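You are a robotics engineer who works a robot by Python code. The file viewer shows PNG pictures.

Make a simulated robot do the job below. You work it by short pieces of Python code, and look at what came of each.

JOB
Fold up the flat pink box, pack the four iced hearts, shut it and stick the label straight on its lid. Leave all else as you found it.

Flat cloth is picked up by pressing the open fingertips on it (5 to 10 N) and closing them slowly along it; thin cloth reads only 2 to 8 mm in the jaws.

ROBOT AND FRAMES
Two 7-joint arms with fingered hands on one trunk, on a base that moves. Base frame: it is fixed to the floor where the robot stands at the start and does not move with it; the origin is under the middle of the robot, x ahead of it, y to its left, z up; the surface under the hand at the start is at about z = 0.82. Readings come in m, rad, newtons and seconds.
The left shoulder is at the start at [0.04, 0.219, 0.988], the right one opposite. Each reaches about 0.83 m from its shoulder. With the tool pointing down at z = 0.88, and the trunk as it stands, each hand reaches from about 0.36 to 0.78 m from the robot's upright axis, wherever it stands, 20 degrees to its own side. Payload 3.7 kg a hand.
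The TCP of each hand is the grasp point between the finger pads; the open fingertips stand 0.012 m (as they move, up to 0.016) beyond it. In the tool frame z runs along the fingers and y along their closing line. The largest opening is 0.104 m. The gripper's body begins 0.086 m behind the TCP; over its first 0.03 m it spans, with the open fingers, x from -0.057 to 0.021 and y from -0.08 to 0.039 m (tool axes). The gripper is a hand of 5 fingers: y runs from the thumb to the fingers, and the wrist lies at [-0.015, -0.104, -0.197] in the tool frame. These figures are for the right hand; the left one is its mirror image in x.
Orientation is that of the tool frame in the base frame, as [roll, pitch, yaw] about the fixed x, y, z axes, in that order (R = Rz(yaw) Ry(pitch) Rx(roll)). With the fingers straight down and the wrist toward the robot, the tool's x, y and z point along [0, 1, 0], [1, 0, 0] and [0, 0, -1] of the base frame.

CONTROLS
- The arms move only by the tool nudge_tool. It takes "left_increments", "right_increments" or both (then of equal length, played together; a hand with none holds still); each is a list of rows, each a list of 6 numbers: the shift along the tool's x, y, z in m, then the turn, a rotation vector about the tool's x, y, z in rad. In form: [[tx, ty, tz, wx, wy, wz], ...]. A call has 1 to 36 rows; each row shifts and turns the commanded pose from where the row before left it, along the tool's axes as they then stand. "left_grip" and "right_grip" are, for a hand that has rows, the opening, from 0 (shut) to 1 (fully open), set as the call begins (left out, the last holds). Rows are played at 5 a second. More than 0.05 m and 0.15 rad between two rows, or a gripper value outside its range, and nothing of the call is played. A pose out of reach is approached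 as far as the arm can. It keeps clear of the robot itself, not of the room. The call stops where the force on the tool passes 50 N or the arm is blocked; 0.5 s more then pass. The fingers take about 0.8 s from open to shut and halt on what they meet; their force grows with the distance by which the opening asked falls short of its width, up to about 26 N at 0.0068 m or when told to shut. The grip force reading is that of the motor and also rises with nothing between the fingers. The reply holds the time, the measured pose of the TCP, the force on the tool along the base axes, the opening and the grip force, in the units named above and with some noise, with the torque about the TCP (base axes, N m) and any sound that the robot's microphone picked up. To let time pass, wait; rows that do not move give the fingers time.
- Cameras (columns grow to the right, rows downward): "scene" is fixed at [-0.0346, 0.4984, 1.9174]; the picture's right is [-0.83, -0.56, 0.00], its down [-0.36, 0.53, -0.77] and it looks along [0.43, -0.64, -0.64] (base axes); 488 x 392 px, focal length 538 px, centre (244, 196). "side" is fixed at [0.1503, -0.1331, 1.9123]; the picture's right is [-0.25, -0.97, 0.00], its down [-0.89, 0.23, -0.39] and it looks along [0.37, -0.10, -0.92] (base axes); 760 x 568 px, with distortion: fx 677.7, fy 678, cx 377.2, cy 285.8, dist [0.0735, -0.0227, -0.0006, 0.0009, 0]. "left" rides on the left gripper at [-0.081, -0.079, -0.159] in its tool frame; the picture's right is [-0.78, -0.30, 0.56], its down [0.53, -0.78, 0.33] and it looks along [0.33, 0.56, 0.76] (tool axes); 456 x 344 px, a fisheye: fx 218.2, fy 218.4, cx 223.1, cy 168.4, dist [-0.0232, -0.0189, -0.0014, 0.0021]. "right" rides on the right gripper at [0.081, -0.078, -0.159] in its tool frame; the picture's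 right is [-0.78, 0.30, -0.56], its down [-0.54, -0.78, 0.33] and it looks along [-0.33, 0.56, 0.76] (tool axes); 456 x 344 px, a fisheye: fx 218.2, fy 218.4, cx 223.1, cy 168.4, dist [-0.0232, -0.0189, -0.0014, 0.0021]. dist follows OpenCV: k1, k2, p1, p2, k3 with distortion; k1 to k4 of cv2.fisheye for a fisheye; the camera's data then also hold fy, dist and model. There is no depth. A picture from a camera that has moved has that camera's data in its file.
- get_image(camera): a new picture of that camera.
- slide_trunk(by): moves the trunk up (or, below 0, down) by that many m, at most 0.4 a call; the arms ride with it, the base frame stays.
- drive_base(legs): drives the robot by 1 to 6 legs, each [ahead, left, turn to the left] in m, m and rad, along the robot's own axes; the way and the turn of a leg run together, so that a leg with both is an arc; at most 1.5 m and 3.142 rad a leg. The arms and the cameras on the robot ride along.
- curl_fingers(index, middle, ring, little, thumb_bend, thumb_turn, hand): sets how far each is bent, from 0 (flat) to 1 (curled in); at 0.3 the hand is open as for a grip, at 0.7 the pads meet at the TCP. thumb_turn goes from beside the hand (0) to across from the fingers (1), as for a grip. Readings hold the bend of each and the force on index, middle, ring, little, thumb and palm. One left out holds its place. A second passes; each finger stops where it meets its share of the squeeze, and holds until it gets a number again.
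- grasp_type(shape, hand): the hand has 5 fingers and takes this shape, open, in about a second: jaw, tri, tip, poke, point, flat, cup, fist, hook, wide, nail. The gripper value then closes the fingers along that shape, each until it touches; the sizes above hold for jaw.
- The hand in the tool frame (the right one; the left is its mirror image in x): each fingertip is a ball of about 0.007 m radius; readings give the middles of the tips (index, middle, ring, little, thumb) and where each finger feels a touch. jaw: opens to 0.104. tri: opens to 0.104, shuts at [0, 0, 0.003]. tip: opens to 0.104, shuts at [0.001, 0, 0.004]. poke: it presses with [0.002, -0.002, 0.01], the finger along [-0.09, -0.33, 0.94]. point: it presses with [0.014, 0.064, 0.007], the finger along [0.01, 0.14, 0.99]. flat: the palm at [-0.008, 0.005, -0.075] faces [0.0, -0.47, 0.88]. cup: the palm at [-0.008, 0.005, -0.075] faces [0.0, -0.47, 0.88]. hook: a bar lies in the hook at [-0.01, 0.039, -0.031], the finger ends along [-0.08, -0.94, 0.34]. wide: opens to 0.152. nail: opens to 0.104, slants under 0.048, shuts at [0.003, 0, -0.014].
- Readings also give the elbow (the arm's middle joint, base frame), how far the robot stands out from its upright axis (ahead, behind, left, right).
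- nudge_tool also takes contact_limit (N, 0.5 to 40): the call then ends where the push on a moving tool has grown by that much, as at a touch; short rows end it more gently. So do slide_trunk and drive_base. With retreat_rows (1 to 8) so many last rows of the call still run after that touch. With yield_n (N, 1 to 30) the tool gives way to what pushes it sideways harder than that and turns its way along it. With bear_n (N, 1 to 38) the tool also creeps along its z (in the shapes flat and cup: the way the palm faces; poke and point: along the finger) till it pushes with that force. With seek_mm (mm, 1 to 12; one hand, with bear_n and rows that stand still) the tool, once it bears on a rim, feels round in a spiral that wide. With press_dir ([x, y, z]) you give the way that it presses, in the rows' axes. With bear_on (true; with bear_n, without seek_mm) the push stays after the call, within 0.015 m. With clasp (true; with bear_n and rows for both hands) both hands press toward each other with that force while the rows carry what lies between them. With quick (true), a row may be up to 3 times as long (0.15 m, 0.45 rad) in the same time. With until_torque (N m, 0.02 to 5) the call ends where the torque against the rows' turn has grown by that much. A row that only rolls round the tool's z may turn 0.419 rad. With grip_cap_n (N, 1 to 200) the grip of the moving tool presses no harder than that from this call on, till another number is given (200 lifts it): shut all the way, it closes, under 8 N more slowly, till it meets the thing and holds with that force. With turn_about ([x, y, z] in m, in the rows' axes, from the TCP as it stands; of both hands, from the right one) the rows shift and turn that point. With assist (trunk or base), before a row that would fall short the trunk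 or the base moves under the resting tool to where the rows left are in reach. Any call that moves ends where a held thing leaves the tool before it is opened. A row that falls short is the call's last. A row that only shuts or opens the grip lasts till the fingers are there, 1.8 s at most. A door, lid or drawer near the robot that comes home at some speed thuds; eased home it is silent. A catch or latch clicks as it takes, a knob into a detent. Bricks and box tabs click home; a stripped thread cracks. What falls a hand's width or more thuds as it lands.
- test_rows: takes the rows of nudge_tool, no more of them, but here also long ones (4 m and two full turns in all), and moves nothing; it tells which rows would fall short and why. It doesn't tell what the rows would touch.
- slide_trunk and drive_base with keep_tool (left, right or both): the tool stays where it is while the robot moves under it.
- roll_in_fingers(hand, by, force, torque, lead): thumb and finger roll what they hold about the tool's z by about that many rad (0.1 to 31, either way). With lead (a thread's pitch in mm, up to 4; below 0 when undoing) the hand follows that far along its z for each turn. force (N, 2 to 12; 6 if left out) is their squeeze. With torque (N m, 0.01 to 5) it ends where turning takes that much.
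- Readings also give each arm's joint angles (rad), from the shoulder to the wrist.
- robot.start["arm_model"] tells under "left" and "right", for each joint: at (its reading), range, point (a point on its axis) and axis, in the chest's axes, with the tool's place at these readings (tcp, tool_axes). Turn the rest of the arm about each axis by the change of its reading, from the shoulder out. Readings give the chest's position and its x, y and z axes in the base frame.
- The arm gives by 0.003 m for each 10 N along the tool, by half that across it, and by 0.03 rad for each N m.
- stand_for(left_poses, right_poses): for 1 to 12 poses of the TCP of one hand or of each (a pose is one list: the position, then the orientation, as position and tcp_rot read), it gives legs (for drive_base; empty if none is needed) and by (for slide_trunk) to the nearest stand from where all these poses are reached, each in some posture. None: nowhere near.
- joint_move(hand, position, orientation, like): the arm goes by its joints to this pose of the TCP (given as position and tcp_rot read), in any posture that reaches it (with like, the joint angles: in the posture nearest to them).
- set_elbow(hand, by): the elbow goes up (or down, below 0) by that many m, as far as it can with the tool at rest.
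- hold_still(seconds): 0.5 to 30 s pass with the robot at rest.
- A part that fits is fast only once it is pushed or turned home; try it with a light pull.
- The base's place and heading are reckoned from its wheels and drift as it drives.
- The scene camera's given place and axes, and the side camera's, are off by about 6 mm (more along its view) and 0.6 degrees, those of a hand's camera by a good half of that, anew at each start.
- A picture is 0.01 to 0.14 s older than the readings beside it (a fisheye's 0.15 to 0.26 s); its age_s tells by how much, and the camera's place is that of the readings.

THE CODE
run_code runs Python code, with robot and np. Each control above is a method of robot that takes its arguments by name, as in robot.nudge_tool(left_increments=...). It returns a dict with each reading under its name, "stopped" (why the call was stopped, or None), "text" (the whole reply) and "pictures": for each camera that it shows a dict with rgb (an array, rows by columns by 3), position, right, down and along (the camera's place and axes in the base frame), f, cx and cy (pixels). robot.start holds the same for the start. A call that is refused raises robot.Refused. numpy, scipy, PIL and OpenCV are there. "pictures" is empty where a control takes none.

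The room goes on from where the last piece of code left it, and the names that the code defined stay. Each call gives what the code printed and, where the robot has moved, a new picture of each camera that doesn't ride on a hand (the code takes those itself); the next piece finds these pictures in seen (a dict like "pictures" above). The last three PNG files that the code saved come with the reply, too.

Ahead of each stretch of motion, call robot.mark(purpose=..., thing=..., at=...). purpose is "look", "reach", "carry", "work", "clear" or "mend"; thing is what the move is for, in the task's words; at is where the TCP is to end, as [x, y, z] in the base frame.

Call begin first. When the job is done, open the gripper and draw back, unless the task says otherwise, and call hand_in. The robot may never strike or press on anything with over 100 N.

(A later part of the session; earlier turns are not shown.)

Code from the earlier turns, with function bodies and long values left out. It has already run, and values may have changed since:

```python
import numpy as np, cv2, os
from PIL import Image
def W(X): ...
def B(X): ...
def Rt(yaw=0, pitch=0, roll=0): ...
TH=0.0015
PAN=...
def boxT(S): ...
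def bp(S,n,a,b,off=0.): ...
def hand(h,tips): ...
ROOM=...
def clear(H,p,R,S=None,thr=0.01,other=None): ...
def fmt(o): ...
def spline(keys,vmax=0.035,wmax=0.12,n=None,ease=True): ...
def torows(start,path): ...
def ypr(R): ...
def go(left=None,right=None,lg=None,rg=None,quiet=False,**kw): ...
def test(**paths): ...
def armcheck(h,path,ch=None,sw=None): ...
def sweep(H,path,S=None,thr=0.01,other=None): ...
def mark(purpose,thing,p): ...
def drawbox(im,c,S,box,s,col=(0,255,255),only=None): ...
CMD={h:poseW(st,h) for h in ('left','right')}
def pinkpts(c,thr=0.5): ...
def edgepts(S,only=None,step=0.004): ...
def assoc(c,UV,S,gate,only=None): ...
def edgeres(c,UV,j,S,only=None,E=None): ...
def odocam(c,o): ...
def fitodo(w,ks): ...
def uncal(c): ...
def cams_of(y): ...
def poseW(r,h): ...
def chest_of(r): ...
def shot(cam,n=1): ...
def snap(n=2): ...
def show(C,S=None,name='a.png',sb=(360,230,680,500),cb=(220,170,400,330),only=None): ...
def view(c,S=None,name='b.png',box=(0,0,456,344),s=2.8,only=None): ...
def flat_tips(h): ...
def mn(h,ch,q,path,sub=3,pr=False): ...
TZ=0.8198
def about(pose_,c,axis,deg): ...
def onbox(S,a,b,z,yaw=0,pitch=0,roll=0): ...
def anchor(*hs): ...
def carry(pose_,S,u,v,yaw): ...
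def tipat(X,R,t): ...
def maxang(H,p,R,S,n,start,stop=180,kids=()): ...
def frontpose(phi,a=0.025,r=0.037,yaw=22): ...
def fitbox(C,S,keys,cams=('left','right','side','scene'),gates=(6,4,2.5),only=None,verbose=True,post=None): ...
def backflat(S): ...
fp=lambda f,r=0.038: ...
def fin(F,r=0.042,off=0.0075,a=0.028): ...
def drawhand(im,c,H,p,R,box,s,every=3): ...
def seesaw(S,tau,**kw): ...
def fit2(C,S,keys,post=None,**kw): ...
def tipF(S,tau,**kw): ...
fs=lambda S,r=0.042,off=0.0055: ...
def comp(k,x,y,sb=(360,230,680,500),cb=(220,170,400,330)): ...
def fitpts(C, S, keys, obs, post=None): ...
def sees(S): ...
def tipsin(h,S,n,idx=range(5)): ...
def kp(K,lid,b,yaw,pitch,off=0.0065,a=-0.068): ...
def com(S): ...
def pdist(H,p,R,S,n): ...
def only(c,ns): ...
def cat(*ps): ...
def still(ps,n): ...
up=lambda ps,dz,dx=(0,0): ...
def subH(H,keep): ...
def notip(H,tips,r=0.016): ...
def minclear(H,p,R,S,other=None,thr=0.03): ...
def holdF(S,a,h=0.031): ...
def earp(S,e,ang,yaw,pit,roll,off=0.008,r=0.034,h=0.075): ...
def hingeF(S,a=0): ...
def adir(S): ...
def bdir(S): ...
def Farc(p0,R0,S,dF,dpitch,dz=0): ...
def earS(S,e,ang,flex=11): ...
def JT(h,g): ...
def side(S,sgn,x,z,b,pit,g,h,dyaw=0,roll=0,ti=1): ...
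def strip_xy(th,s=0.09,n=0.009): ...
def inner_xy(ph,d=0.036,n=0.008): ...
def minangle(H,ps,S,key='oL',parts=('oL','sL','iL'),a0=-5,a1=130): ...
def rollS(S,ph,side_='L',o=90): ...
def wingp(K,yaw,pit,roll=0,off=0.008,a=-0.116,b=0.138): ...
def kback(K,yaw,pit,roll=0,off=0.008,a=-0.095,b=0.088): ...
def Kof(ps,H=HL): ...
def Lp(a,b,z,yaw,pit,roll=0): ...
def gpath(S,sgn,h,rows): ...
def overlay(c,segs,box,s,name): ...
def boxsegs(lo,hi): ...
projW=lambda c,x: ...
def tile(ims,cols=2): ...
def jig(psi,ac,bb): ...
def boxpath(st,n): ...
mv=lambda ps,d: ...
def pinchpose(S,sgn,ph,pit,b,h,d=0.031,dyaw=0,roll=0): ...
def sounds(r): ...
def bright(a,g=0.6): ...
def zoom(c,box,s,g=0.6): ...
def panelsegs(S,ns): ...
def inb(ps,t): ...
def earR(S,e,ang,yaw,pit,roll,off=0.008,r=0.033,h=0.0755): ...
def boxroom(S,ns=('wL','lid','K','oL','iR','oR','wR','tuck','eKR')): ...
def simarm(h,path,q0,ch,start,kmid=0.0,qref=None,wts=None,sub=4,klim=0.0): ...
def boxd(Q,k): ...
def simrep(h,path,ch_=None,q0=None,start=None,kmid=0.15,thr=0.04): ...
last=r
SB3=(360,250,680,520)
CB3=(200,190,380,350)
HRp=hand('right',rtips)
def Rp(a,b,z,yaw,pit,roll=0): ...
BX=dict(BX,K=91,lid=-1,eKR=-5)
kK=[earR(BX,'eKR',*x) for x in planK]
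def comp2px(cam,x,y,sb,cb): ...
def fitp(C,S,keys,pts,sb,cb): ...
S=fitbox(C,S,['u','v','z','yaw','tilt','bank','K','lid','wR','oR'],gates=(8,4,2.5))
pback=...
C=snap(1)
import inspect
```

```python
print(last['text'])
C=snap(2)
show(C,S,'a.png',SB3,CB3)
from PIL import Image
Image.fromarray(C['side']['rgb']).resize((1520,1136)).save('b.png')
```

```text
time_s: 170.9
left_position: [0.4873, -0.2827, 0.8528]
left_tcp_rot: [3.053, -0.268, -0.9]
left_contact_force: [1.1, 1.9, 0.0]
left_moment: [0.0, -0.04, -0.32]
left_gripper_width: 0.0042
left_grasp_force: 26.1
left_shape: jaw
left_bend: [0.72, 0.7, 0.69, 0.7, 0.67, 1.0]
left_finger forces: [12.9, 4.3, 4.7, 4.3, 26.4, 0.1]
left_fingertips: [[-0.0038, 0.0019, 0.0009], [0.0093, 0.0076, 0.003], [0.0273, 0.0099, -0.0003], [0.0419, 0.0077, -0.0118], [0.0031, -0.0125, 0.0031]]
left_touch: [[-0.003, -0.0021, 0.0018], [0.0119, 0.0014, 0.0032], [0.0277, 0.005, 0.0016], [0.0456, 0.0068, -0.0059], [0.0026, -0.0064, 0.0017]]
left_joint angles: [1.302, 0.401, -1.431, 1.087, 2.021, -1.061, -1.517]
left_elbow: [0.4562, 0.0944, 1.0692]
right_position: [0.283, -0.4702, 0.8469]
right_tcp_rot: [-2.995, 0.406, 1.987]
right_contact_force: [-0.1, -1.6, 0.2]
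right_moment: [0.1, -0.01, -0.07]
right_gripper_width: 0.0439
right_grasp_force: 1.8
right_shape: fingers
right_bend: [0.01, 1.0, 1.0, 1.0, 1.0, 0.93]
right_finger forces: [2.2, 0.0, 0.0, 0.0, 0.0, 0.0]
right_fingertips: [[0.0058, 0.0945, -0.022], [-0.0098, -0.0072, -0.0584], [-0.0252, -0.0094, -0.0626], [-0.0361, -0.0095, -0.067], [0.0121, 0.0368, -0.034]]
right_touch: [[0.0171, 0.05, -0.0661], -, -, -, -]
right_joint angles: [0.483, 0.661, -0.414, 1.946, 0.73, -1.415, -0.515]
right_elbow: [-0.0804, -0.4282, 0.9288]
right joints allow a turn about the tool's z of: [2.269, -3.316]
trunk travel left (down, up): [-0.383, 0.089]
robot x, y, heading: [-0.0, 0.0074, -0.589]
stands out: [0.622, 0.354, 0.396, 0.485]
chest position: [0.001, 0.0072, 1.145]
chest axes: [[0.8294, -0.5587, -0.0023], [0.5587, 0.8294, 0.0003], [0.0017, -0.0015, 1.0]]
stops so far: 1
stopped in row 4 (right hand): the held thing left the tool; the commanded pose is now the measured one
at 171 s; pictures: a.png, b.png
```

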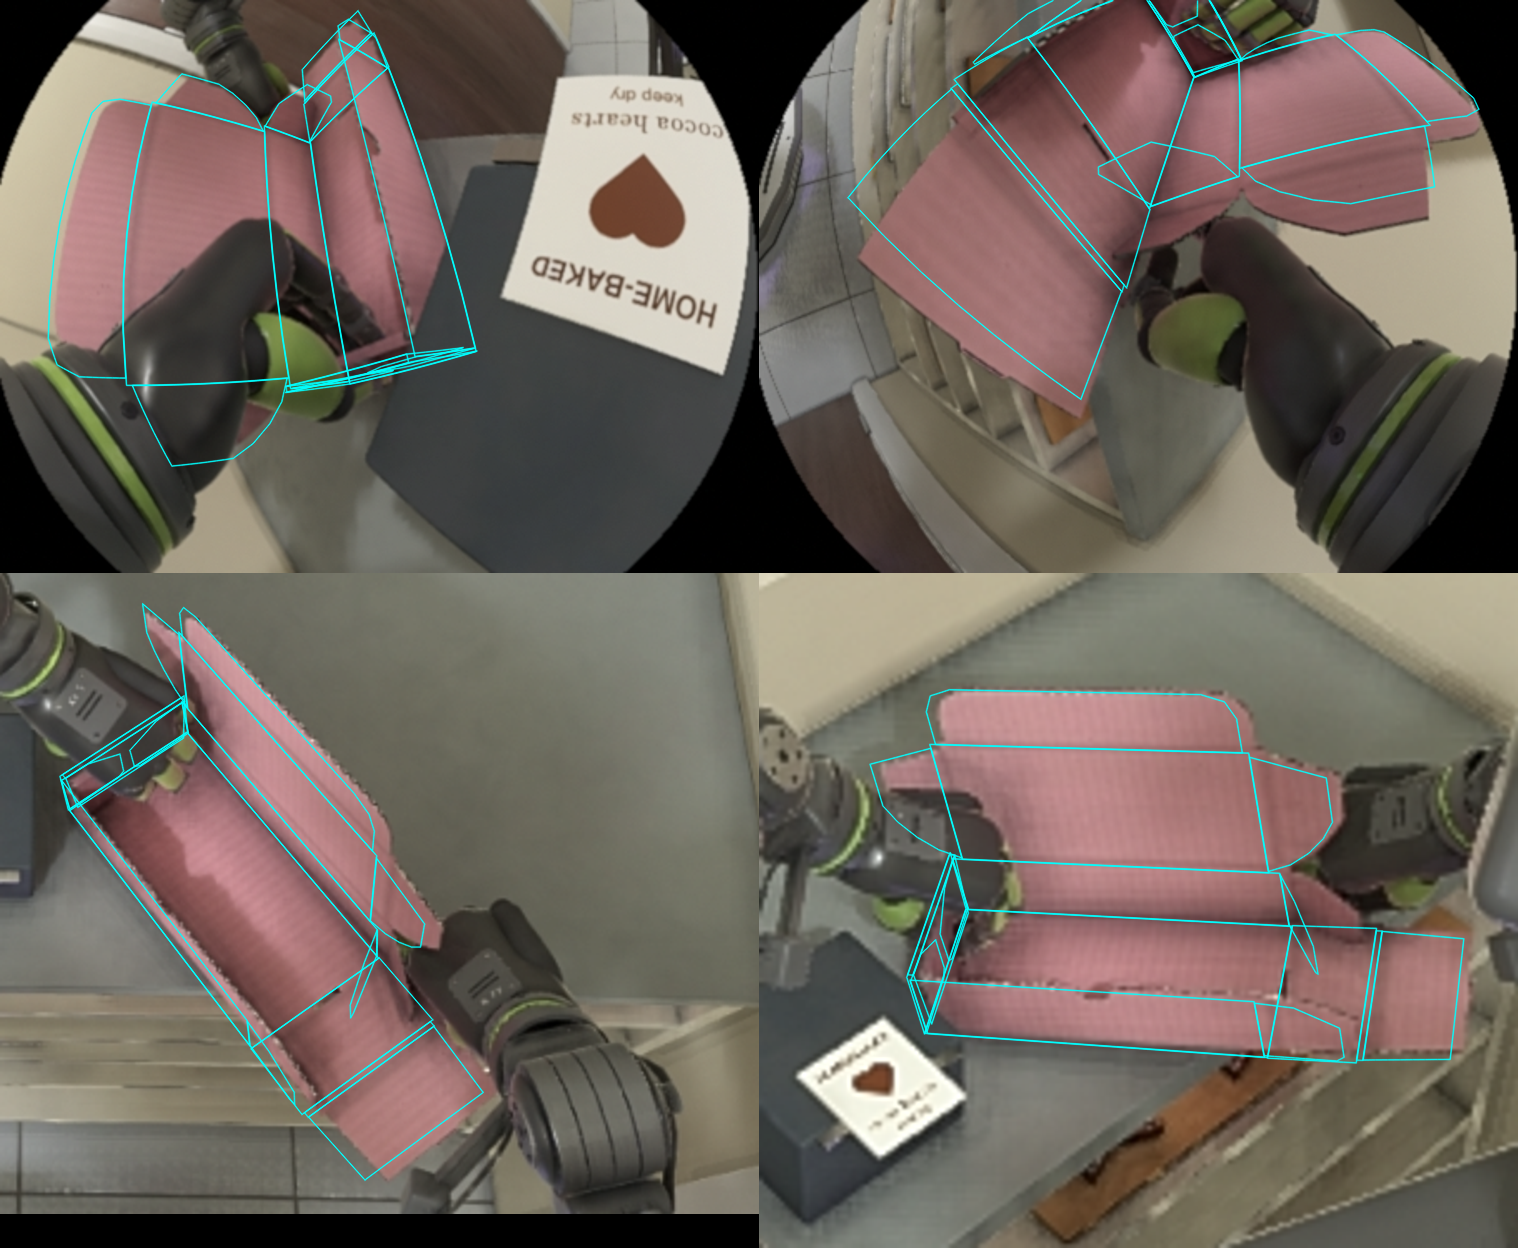

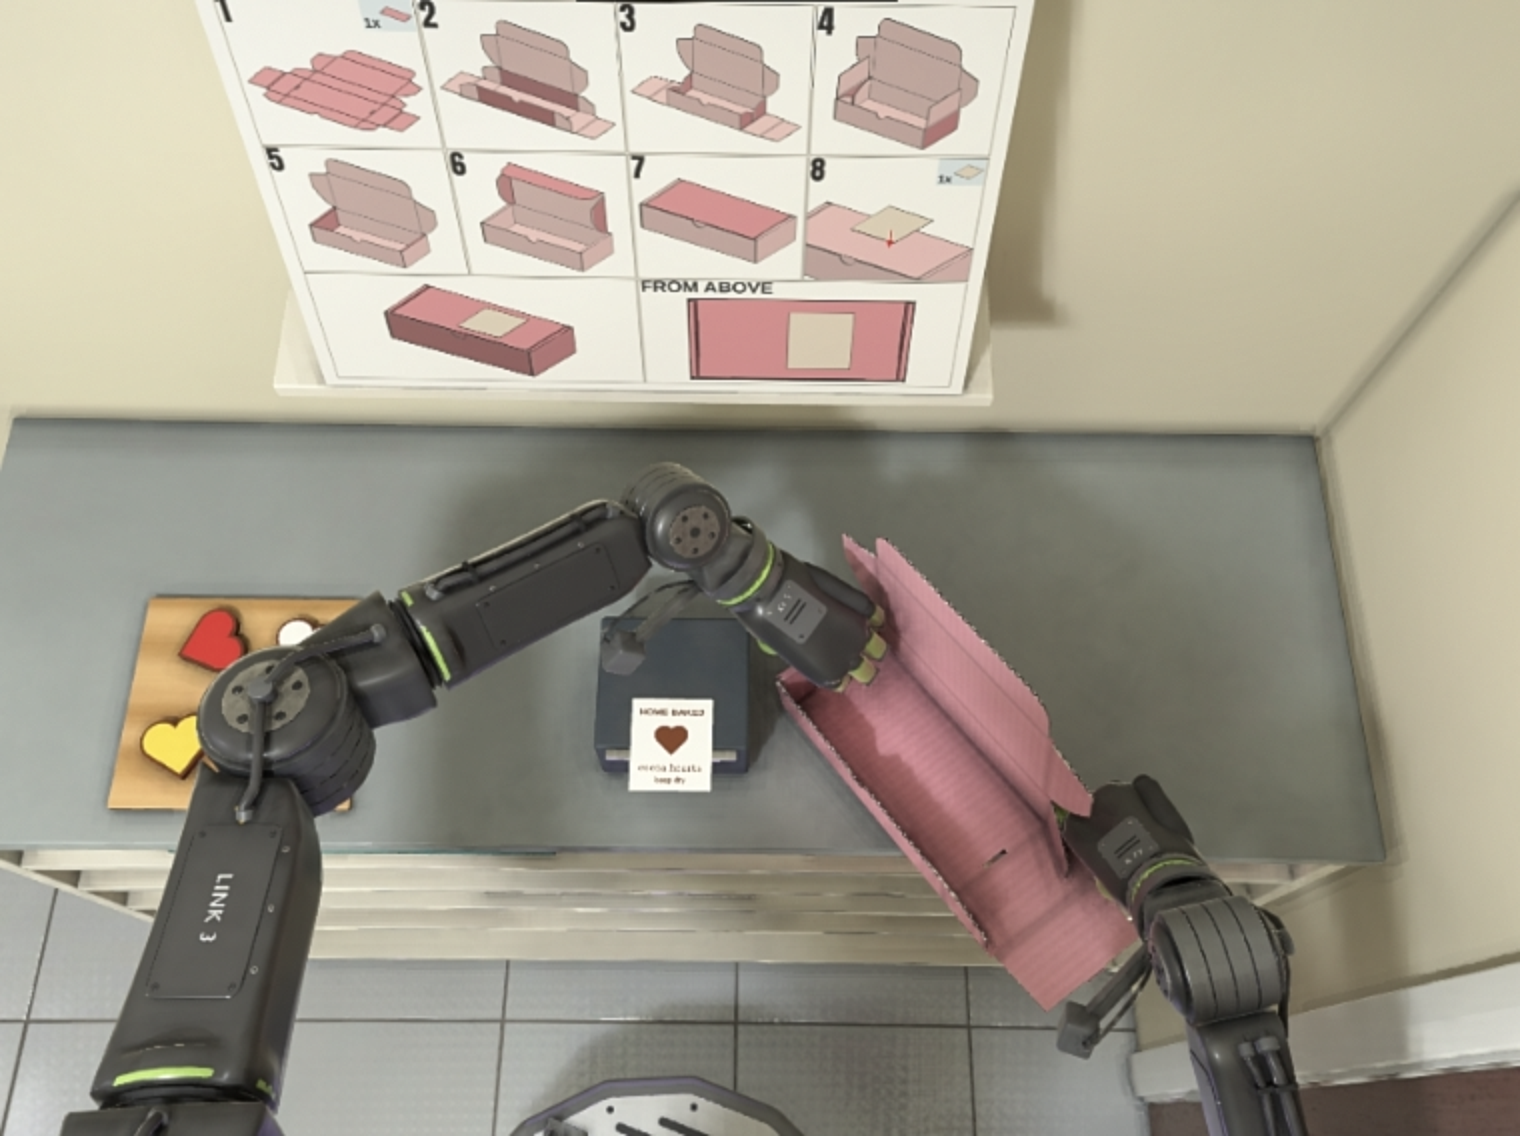

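```python
anchor('right','left')
S1=dict(S,yaw=-52,u=0.218,v=0.468,bank=-9,z=0.836,eKR=35)
S1=fitbox(C,S1,['u','v','z','yaw','tilt','bank','F','K','lid','oR','eKR','wR'],gates=(10,6,4,2.5))
show(C,S1,'a.png',SB3,CB3)
print(SB3,CB3)
print(CMD['right'][0],ypr(CMD['right'][1]))
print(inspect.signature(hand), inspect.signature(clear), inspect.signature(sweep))
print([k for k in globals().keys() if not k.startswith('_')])
```

```text
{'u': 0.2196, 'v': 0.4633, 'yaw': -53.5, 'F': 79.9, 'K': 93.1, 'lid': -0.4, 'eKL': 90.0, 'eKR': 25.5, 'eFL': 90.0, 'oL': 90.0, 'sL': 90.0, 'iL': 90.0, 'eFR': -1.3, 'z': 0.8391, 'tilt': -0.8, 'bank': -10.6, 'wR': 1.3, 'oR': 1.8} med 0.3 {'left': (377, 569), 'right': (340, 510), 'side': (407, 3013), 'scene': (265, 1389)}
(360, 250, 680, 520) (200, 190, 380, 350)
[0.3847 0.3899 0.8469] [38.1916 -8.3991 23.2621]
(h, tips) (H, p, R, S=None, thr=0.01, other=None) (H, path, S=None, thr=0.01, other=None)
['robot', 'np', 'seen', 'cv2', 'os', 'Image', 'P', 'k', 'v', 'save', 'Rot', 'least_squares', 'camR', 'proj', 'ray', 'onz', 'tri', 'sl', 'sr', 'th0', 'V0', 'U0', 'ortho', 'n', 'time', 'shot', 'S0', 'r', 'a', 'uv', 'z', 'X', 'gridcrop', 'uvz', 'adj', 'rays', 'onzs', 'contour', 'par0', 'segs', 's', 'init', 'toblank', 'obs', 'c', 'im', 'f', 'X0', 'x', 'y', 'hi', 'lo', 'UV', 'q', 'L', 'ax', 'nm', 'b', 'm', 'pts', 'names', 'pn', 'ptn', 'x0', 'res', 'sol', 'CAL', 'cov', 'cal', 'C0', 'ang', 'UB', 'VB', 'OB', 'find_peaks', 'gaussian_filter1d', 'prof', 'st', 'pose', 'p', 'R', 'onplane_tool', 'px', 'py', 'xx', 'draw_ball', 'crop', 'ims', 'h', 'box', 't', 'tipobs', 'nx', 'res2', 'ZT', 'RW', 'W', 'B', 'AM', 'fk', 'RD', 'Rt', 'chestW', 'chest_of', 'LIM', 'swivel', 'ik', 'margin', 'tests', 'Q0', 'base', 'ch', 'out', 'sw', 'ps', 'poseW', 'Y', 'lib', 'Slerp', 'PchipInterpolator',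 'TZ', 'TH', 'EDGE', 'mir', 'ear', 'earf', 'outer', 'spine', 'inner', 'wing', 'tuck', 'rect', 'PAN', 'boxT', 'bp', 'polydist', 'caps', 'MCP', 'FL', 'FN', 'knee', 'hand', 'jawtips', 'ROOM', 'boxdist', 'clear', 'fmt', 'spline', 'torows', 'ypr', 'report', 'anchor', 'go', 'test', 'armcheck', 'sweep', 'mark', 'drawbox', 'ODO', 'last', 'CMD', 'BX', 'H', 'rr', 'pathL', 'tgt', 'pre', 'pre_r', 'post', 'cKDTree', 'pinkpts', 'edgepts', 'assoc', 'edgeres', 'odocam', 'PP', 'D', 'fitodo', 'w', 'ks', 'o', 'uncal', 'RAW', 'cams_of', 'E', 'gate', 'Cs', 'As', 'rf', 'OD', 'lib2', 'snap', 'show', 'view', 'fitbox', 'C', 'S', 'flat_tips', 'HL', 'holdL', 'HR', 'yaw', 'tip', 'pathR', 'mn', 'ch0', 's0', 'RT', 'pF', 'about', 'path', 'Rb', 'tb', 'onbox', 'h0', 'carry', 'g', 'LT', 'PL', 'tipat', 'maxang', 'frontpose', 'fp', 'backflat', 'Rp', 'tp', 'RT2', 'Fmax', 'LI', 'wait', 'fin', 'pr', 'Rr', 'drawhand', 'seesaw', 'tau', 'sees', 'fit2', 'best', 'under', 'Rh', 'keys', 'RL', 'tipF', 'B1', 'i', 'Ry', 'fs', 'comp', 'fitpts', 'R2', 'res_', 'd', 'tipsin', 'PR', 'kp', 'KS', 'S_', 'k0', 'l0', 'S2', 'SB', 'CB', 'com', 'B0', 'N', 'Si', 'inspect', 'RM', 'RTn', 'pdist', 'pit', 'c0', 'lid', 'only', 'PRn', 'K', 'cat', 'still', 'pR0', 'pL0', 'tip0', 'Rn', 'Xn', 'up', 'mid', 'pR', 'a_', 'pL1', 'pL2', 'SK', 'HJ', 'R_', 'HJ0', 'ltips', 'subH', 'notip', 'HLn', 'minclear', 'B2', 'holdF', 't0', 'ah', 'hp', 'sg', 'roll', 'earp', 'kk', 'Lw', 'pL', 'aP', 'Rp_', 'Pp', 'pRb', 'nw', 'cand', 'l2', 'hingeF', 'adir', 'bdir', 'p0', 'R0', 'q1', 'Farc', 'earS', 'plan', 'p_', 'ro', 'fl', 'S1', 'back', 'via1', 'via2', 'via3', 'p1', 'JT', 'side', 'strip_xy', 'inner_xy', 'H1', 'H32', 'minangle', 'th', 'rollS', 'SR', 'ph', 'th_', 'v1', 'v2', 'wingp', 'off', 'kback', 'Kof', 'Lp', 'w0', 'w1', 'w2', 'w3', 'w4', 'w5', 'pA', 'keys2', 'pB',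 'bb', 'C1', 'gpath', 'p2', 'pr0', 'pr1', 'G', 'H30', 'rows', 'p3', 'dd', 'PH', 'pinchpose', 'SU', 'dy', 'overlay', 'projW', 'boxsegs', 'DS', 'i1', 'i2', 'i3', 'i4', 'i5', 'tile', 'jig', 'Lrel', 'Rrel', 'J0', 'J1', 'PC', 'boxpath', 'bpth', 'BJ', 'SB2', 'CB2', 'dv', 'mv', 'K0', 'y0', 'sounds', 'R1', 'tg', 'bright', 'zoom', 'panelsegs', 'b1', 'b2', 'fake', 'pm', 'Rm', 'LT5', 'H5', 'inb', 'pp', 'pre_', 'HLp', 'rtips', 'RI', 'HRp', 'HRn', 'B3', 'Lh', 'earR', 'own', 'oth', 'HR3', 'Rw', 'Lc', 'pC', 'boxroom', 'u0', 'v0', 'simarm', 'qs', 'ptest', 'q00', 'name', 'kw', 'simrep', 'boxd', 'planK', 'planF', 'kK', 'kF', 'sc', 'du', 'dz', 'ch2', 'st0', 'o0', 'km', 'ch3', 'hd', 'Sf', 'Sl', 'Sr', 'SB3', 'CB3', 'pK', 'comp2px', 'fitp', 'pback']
at 171 s; pictures: a.png
```

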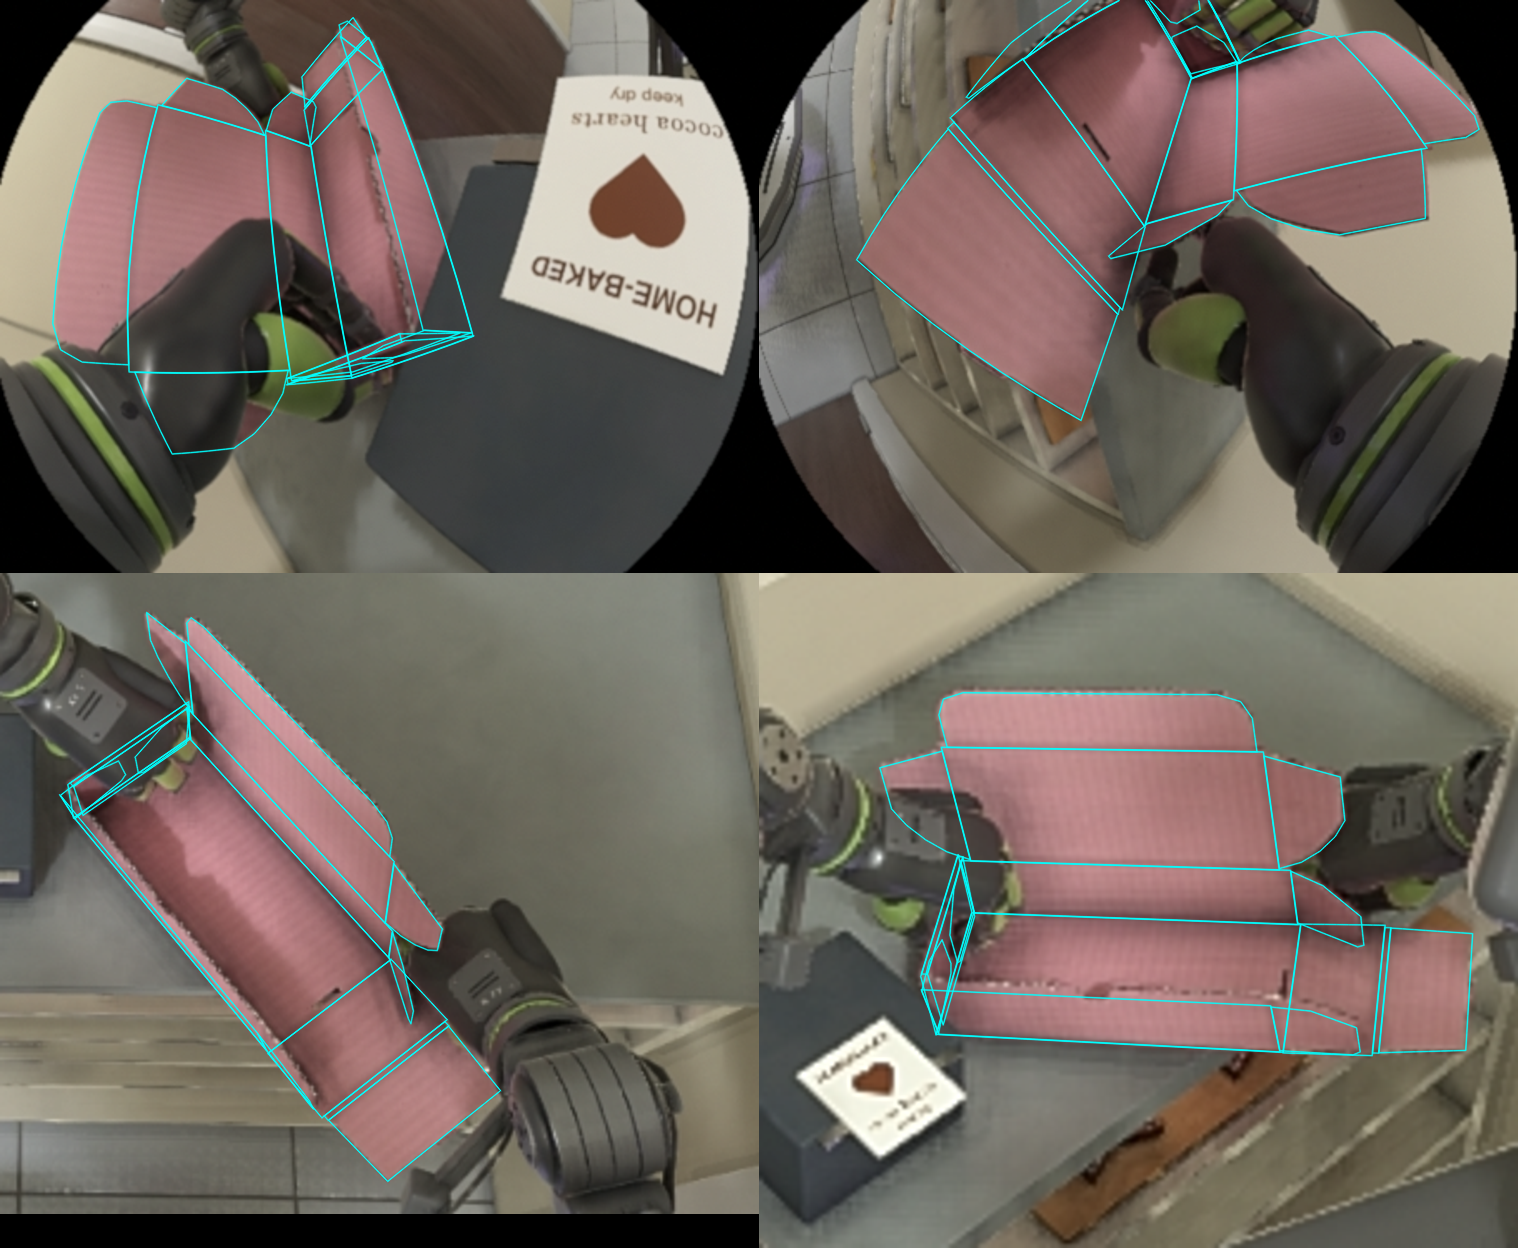

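```python
S=dict(S1,F=90)
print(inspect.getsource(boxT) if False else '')
def inbox(S,X):
    o=bp(S,'base',0,0,0); A=np.array([bp(S,'base',1,0,0)-o,bp(S,'base',0,1,0)-o,bp(S,'base',0,0,1)-o]); return (np.asarray(X)-o)@A.T
p,R=poseW(last,'right')
print('tips',inbox(S,p+np.array(last['right_fingertips'])@R.T).round(4))
print('touch',inbox(S,p+R@np.array([0.0171,0.05,-0.0661])).round(4), (p+R@np.array([0.0171,0.05,-0.0661])).round(4))
print('F',W(last['right_contact_force']))
Hn=hand('right',np.array(last['right_fingertips']))
print(fmt(clear(Hn,p,R,S,0.02)))
pl,Rl=poseW(last,'left')
print('left tips',inbox(S,pl+np.array(last['left_fingertips'])@Rl.T).round(4), ypr(Rl))
print('F',W(last['left_contact_force']),W(last['left_moment']))
for k in kK: print(k[0].round(4),ypr(k[1]).round(0))
print(PAN.keys()); 
for k,v in PAN.items(): print(k,v if not isinstance(v,np.ndarray) else v.round(4).tolist())
print(ROOM)
```

```text
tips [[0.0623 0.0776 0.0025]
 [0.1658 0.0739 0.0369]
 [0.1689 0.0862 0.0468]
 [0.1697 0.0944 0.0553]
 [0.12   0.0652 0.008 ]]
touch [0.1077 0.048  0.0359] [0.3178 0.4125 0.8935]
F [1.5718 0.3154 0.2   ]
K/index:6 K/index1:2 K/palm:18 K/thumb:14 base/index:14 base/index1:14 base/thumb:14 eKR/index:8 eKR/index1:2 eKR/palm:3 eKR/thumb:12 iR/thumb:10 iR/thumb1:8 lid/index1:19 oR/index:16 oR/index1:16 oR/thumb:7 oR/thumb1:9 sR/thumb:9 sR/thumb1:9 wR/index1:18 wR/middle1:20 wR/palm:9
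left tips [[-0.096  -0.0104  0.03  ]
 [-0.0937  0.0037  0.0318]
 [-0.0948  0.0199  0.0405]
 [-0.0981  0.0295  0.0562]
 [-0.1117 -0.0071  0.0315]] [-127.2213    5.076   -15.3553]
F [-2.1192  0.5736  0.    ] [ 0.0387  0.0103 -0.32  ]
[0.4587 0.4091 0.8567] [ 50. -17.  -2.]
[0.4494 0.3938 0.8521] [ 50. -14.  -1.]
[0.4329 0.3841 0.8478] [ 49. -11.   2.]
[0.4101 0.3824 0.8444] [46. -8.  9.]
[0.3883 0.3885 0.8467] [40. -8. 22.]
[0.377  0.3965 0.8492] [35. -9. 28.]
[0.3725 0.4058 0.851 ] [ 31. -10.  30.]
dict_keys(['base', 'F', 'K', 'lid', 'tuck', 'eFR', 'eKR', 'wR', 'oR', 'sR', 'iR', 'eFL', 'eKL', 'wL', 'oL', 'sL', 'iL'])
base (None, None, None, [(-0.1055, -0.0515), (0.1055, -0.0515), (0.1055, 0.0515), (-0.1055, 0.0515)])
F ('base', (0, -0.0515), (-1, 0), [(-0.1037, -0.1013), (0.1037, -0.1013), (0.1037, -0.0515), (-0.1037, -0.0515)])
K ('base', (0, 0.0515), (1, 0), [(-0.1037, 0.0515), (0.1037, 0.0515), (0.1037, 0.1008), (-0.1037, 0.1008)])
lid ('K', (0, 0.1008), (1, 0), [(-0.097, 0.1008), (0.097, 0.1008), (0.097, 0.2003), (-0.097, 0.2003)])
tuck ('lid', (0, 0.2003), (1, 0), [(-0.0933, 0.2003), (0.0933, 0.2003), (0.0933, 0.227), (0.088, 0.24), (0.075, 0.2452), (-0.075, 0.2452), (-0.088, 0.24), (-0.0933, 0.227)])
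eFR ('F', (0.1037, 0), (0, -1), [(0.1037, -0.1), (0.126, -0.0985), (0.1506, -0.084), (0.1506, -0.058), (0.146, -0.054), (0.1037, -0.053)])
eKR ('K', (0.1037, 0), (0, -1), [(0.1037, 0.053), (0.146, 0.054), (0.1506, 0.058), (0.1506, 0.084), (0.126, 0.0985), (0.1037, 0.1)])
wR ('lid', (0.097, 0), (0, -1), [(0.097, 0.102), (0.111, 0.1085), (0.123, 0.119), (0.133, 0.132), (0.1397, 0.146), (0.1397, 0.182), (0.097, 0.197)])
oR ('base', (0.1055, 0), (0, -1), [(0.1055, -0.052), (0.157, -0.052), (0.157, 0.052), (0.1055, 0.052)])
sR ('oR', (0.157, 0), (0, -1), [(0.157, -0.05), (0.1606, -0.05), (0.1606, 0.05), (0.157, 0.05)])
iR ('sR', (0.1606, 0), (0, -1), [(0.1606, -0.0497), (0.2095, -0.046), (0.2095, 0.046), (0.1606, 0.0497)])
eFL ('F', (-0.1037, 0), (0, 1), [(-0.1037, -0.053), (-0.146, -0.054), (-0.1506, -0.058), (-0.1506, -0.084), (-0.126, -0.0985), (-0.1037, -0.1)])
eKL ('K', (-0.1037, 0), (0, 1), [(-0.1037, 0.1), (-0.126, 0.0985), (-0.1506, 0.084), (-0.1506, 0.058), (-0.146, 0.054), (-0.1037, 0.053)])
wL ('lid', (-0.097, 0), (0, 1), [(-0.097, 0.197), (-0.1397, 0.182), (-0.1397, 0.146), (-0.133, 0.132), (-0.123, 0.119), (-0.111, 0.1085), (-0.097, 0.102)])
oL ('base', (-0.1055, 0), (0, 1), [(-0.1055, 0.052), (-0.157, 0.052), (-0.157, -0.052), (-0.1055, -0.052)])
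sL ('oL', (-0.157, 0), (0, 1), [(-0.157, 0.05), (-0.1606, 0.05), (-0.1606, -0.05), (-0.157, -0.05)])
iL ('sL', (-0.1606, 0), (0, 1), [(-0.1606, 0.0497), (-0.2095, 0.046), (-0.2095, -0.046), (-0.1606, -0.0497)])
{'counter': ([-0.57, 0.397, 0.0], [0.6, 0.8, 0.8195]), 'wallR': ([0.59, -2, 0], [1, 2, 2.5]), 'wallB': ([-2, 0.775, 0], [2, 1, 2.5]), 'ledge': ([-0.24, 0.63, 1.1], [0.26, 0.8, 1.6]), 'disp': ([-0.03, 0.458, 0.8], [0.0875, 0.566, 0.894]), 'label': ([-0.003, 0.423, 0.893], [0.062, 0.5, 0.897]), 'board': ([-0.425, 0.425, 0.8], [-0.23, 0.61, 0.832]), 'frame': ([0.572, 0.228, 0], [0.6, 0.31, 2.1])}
at 171 s; pictures: none, as the robot has not moved
```

```python
anchor('right')
kend=Rp(0.150,0.078,0.030,84,-19,-2)
pback=spline([CMD['right'],kK[3],kK[2],Rp(0.146,0.062,0.026,85,-16,-1),kend],vmax=0.014)
print(len(pback)); o=simrep('right',pback)
mark('mend','flat pink box',kend[0])
r=go(right=pback)
print(r['stopped'])
C=snap(2)
S1=fitbox(C,dict(S,yaw=-43,u=0.232,v=0.478,bank=-8,z=0.836,eKR=15),['u','v','z','yaw','tilt','bank','K','lid','oR'],gates=(16,10,6,4,2.5))
show(C,S1,'a.png',SB3,CB3)
```

```text
9
right margin 0.27@8 links: frame:22@6 wallR:19@8 | end elbow [0.442 0.132 1.011] q [ 0.99  0.57 -0.51  1.08  1.07 -1.74 -0.98]
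t=173.5 stopped=None
  left p [0.1543 0.5416 0.8541] ypr [-126.3    5.3  -15.4] dcmd [1.5 0.2 1.4] F [0.  1.  3.4] w 0.002 ff [17.2, 4.3, 1.1, 0.1, 22.4, 0.1] elb [-0.209  0.417  1.068] m0.81 sw81
  right p [0.476  0.4114 0.8666] ypr [ 47.6 -18.9  -1.8] dcmd [-1.6 -0.2  1.1] F [0.3 0.4 0.4] w 0.0444 ff [0.0, 0.1, 0.1, 0.1, 0.1, 0.1] elb [0.445 0.13  1.008] m0.27 sw43
  > left_touch: [[-0.0085, 0.0029, 0.0036], [0.0114, 0.0019, 0.003], [0.0269, 0.0022, -0.0021], -, [-0.0025, -0.0038, 0.0024]] | right joints allow a turn about the tool's z of: [3.316, -0.698] | stops so far: 1
None
{'u': 0.2447, 'v': 0.4918, 'yaw': -32.3, 'F': 90.0, 'K': 91.7, 'lid': -1.4, 'eKL': 90.0, 'eKR': 15.0, 'eFL': 90.0, 'oL': 90.0, 'sL': 90.0, 'iL': 90.0, 'eFR': -1.3, 'z': 0.8175, 'tilt': 1.7, 'bank': 0.0, 'wR': 1.3, 'oR': 0.7} med 0.28 {'left': (319, 379), 'right': (218, 307), 'side': (458, 3075), 'scene': (286, 1434)}
at 174 s; pictures: scene, side, a.png
```

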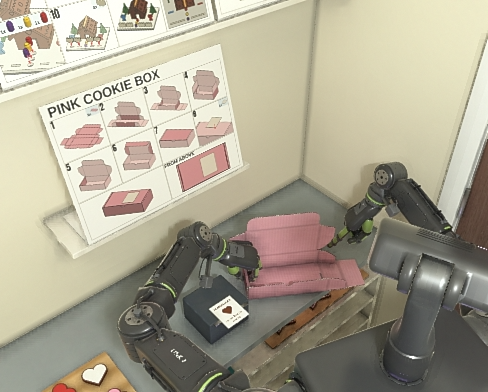

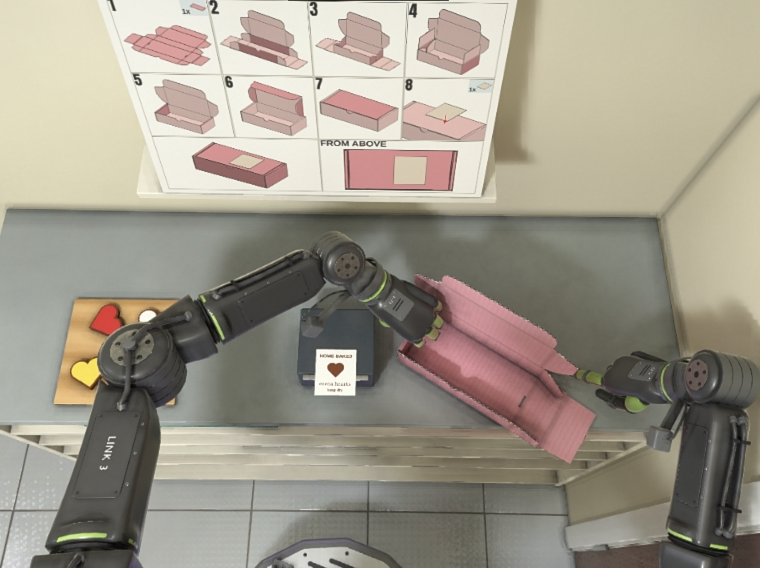

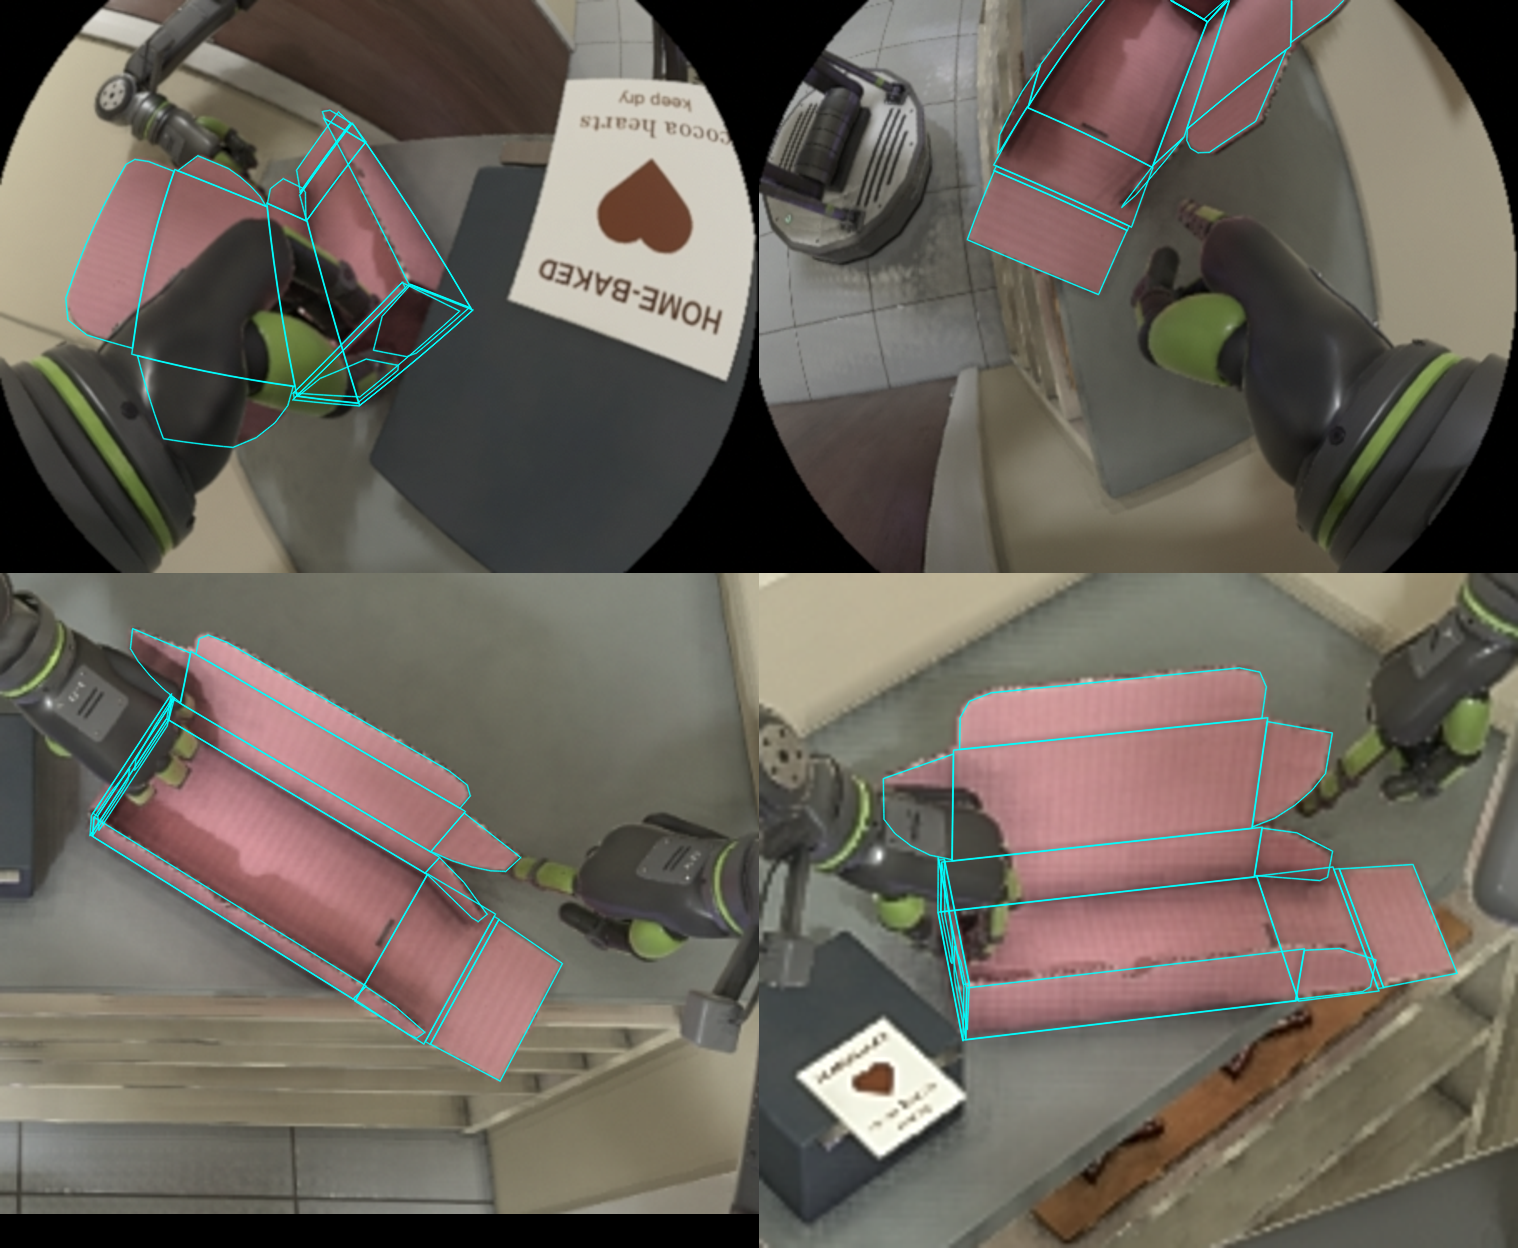

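```python
S=fitbox(C,dict(S1,F=96,z=TZ+TH/2,tilt=0,bank=0),['u','v','yaw','F','K','lid','oR','eKR','eFR','wR'],gates=(6,4,2.5))
show(C,S,'a.png',SB3,CB3)
anchor('left')
def Fpin(S,a0,z,dyaw=-7,pit=0,roll=0):
    X=bp(S,'F',a0,-0.0515-z,0); R=Rt(S['yaw']+dyaw,pit,roll); return (X-R@np.array([0,-0.001,0.002]),R)
p0=CMD['left']; pf=Fpin(dict(S,F=90),0.008,0.026)
k1=(p0[0]+[0,0,0.045]-0.006*bdir(S),Rt(-122,4,-8))
k2=(bp(S,'base',-0.065,-0.040,0.092),Rt(-85,2,-2))
k3=up(pf,0.055)
pL=still(p0,2)+spline([p0,k1,k2,k3],vmax=0.03)
HL4=hand('left',JT('left',0.4))
print(len(pL)); print(sweep(HL4,pL[3:]+[up(pf,0.03),pf],S,0.012))
o=simrep('left',pL+[up(pf,0.03),pf])
print(test(left=pL))
```

```text
{'u': 0.2441, 'v': 0.4907, 'yaw': -32.1, 'F': 93.0, 'K': 92.7, 'lid': -0.8, 'eKL': 90.0, 'eKR': 20.7, 'eFL': 90.0, 'oL': 90.0, 'sL': 90.0, 'iL': 90.0, 'eFR': -4.8, 'z': 0.8206, 'tilt': 0.0, 'bank': 0.0, 'wR': -0.6, 'oR': -0.7} med 0.39 {'left': (304, 379), 'right': (232, 307), 'side': (456, 3075), 'scene': (286, 1434)}
17
clear(16 rows): ledge/wrist:-15@0 lid/little:9@1 lid/little1:9@1 tuck/little1:10@1 tuck/palm:11@0
None
left margin 0.31@16 links: ledge:-9@3 | end elbow [-0.099  0.293  0.906] q [ 0.67 -0.07 -0.78  1.63  0.13 -1.57  0.51]
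test: every row is in reach
left fingertips at the last pose, as now bent (base frame): [[0.373, -0.338, 0.899], [0.389, -0.326, 0.9], [0.402, -0.316, 0.904], [0.413, -0.306, 0.916], [0.37, -0.322, 0.901]]
None
at 174 s; pictures: scene, side, a.png
```

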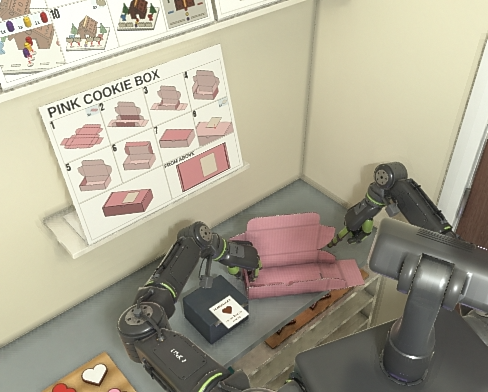

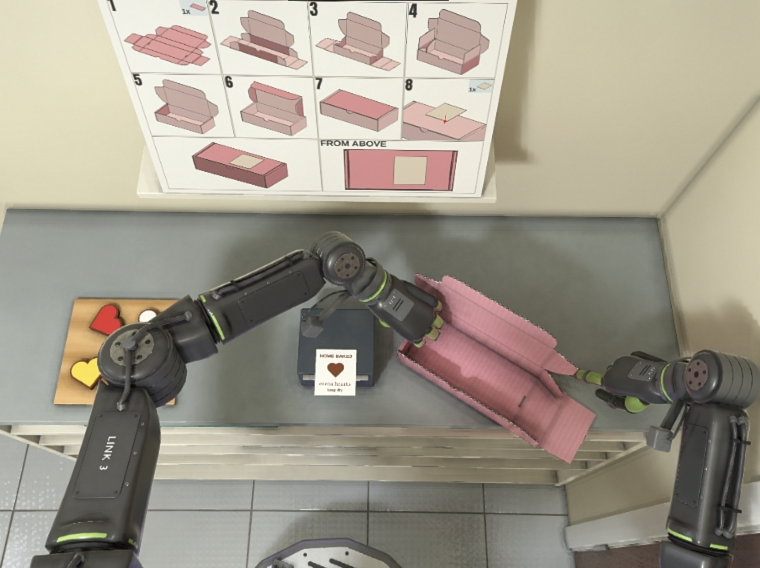

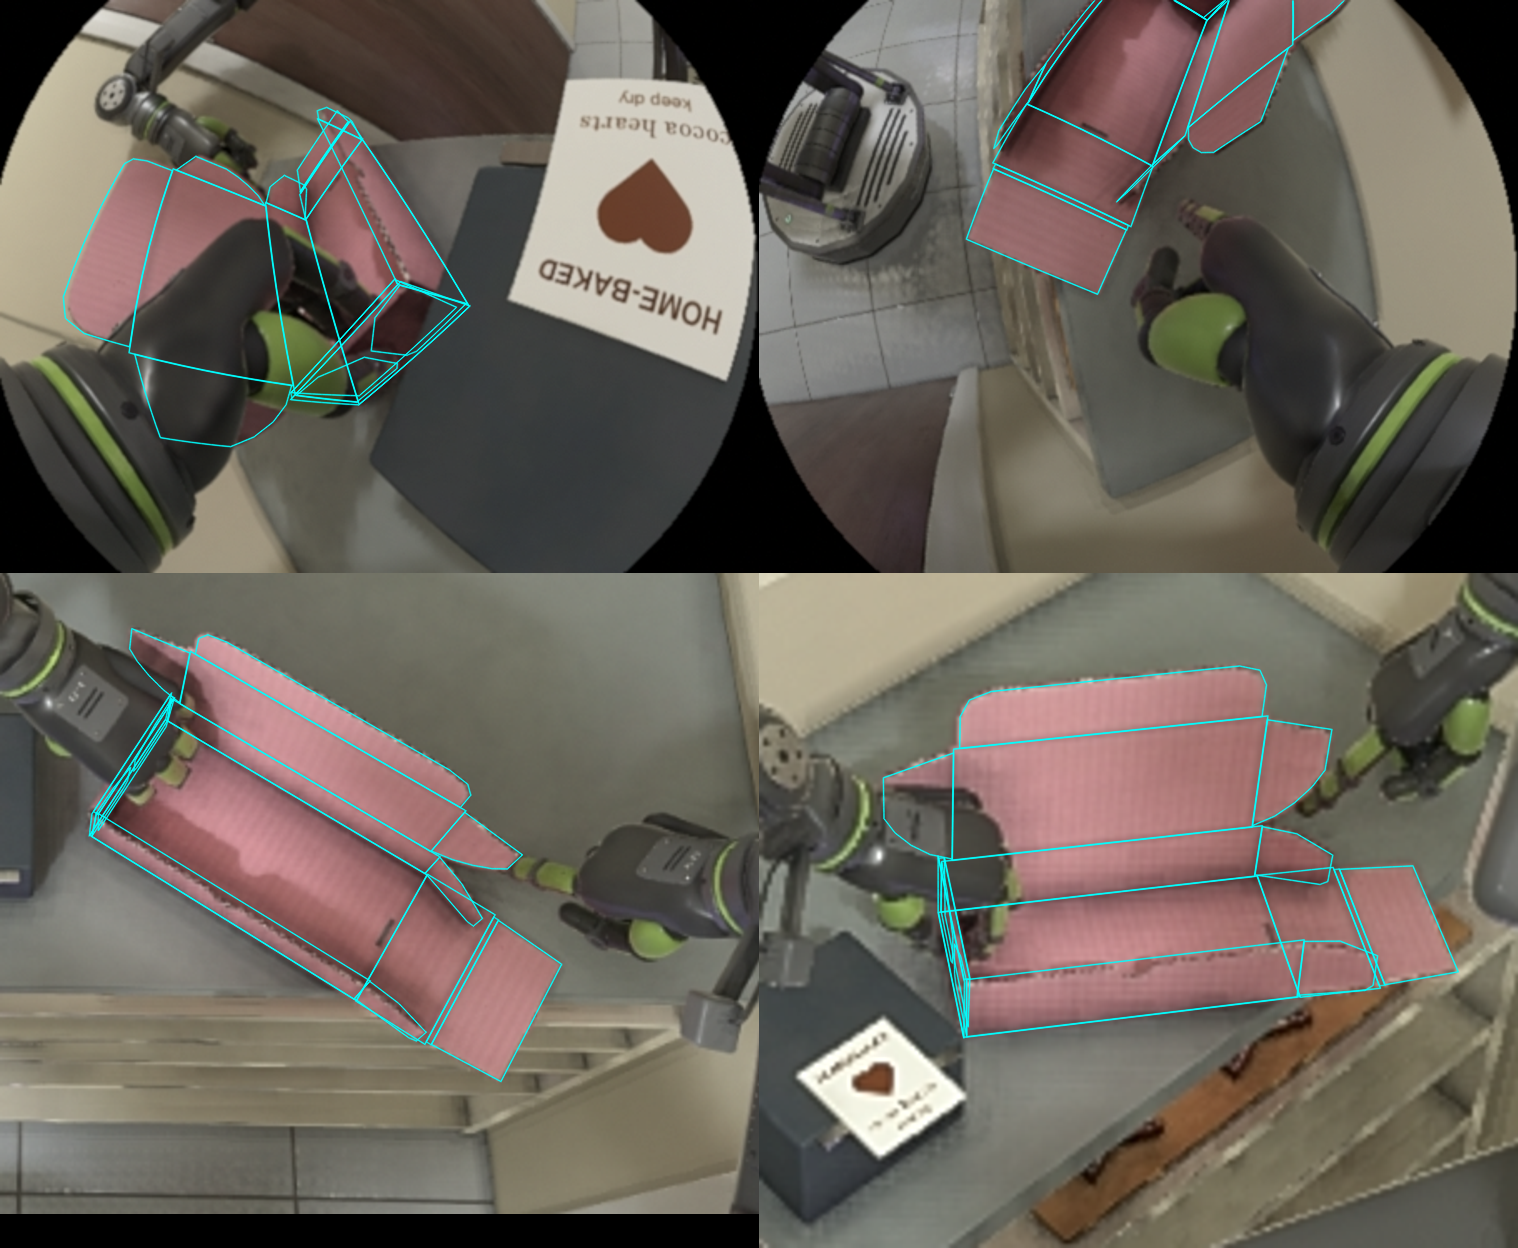

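```python
k1=(p0[0]+[0,0,0.036]-0.008*bdir(S),Rt(-113,3,-19))
k2=(bp(S,'base',-0.075,-0.040,0.086),Rt(-85,2,-12))
k3=up(pf,0.052)
pL=still(p0,2)+spline([p0,k1,k2,k3],vmax=0.03)
print(len(pL)); 
for i,q in enumerate(pL): print(i,fmt(clear(HL4,q[0],q[1],S,0.014)), (q[0]+q[1]@[0.015,-0.104,-0.197]).round(3))
o=simrep('left',pL+[up(pf,0.03),pf])
```

```text
17
0 disp/thumb:13 disp/thumb1:10 lid/little:12 [0.036 0.585 1.037]
1 disp/thumb:13 disp/thumb1:10 lid/little:12 [0.036 0.585 1.037]
2 disp/thumb:11 disp/thumb1:9 lid/little:12 [0.032 0.573 1.048]
3 lid/little:13 [0.028 0.55  1.067]
4  [0.026 0.53  1.077]
5  [0.029 0.513 1.084]
6  [0.036 0.496 1.091]
7  [0.043 0.48  1.096]
8  [0.05  0.465 1.099]
9  [0.056 0.45  1.099]
10  [0.065 0.435 1.099]
11  [0.076 0.422 1.099]
12  [0.09  0.409 1.099]
13  [0.104 0.398 1.099]
14  [0.12  0.387 1.099]
15  [0.138 0.377 1.098]
16  [0.147 0.372 1.098]
left margin 0.31@16 links: ledge:24@2 | end elbow [-0.098  0.291  0.906] q [ 0.66 -0.07 -0.77  1.63  0.12 -1.58  0.5 ]
at 174 s; pictures: none, as the robot has not moved
```

```python
mark('reach','flat pink box',pf[0])
r=go(left=pL,lg=0.38)
C=snap(2)
S1=fitbox(C,dict(S,F=90,K=90),['u','v','yaw','F','K','lid','oR','eKR','eFR','wR','wL'],gates=(10,6,4,2.5))
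show(C,S1,'a.png',SB3,CB3)
show(C,None,'b.png',SB3,CB3)
```

```text
t=179.0 stopped=None
  left p [0.2231 0.4439 0.9005] ypr [-39.1   0.1  -0.1] dcmd [-1.   0.3 -0.1] F [-0.4  0.5 -0.5] w 0.0397 ff [0.1, 0.0, 0.0, 0.0, 0.0, 0.0] elb [-0.148  0.418  1.125] m0.62 sw91
  right p [0.4765 0.4115 0.8661] ypr [ 47.6 -18.8  -1.7] dcmd [-1.1 -0.1  0.6] F [0.2 0.3 0.8] w 0.0448 ff [0.0, 0.0, 0.0, 0.0, 0.0, 0.0] elb [0.444 0.134 1.006] m0.27 sw43
  > left joints allow a turn about the tool's z of: [2.269, -1.745] | stops so far: 1
{'u': 0.2423, 'v': 0.4911, 'yaw': -32.6, 'F': 84.5, 'K': 78.9, 'lid': 17.7, 'eKL': 90.0, 'eKR': 35.4, 'eFL': 90.0, 'oL': 90.0, 'sL': 90.0, 'iL': 90.0, 'eFR': -3.9, 'z': 0.8206, 'tilt': 0.0, 'bank': 0.0, 'wR': 14.3, 'oR': 0.0, 'wL': 10.0} med 0.39 {'left': (523, 654), 'right': (243, 339), 'side': (430, 3088), 'scene': (309, 1483)}
at 179 s; pictures: scene, side, a.png, b.png
```

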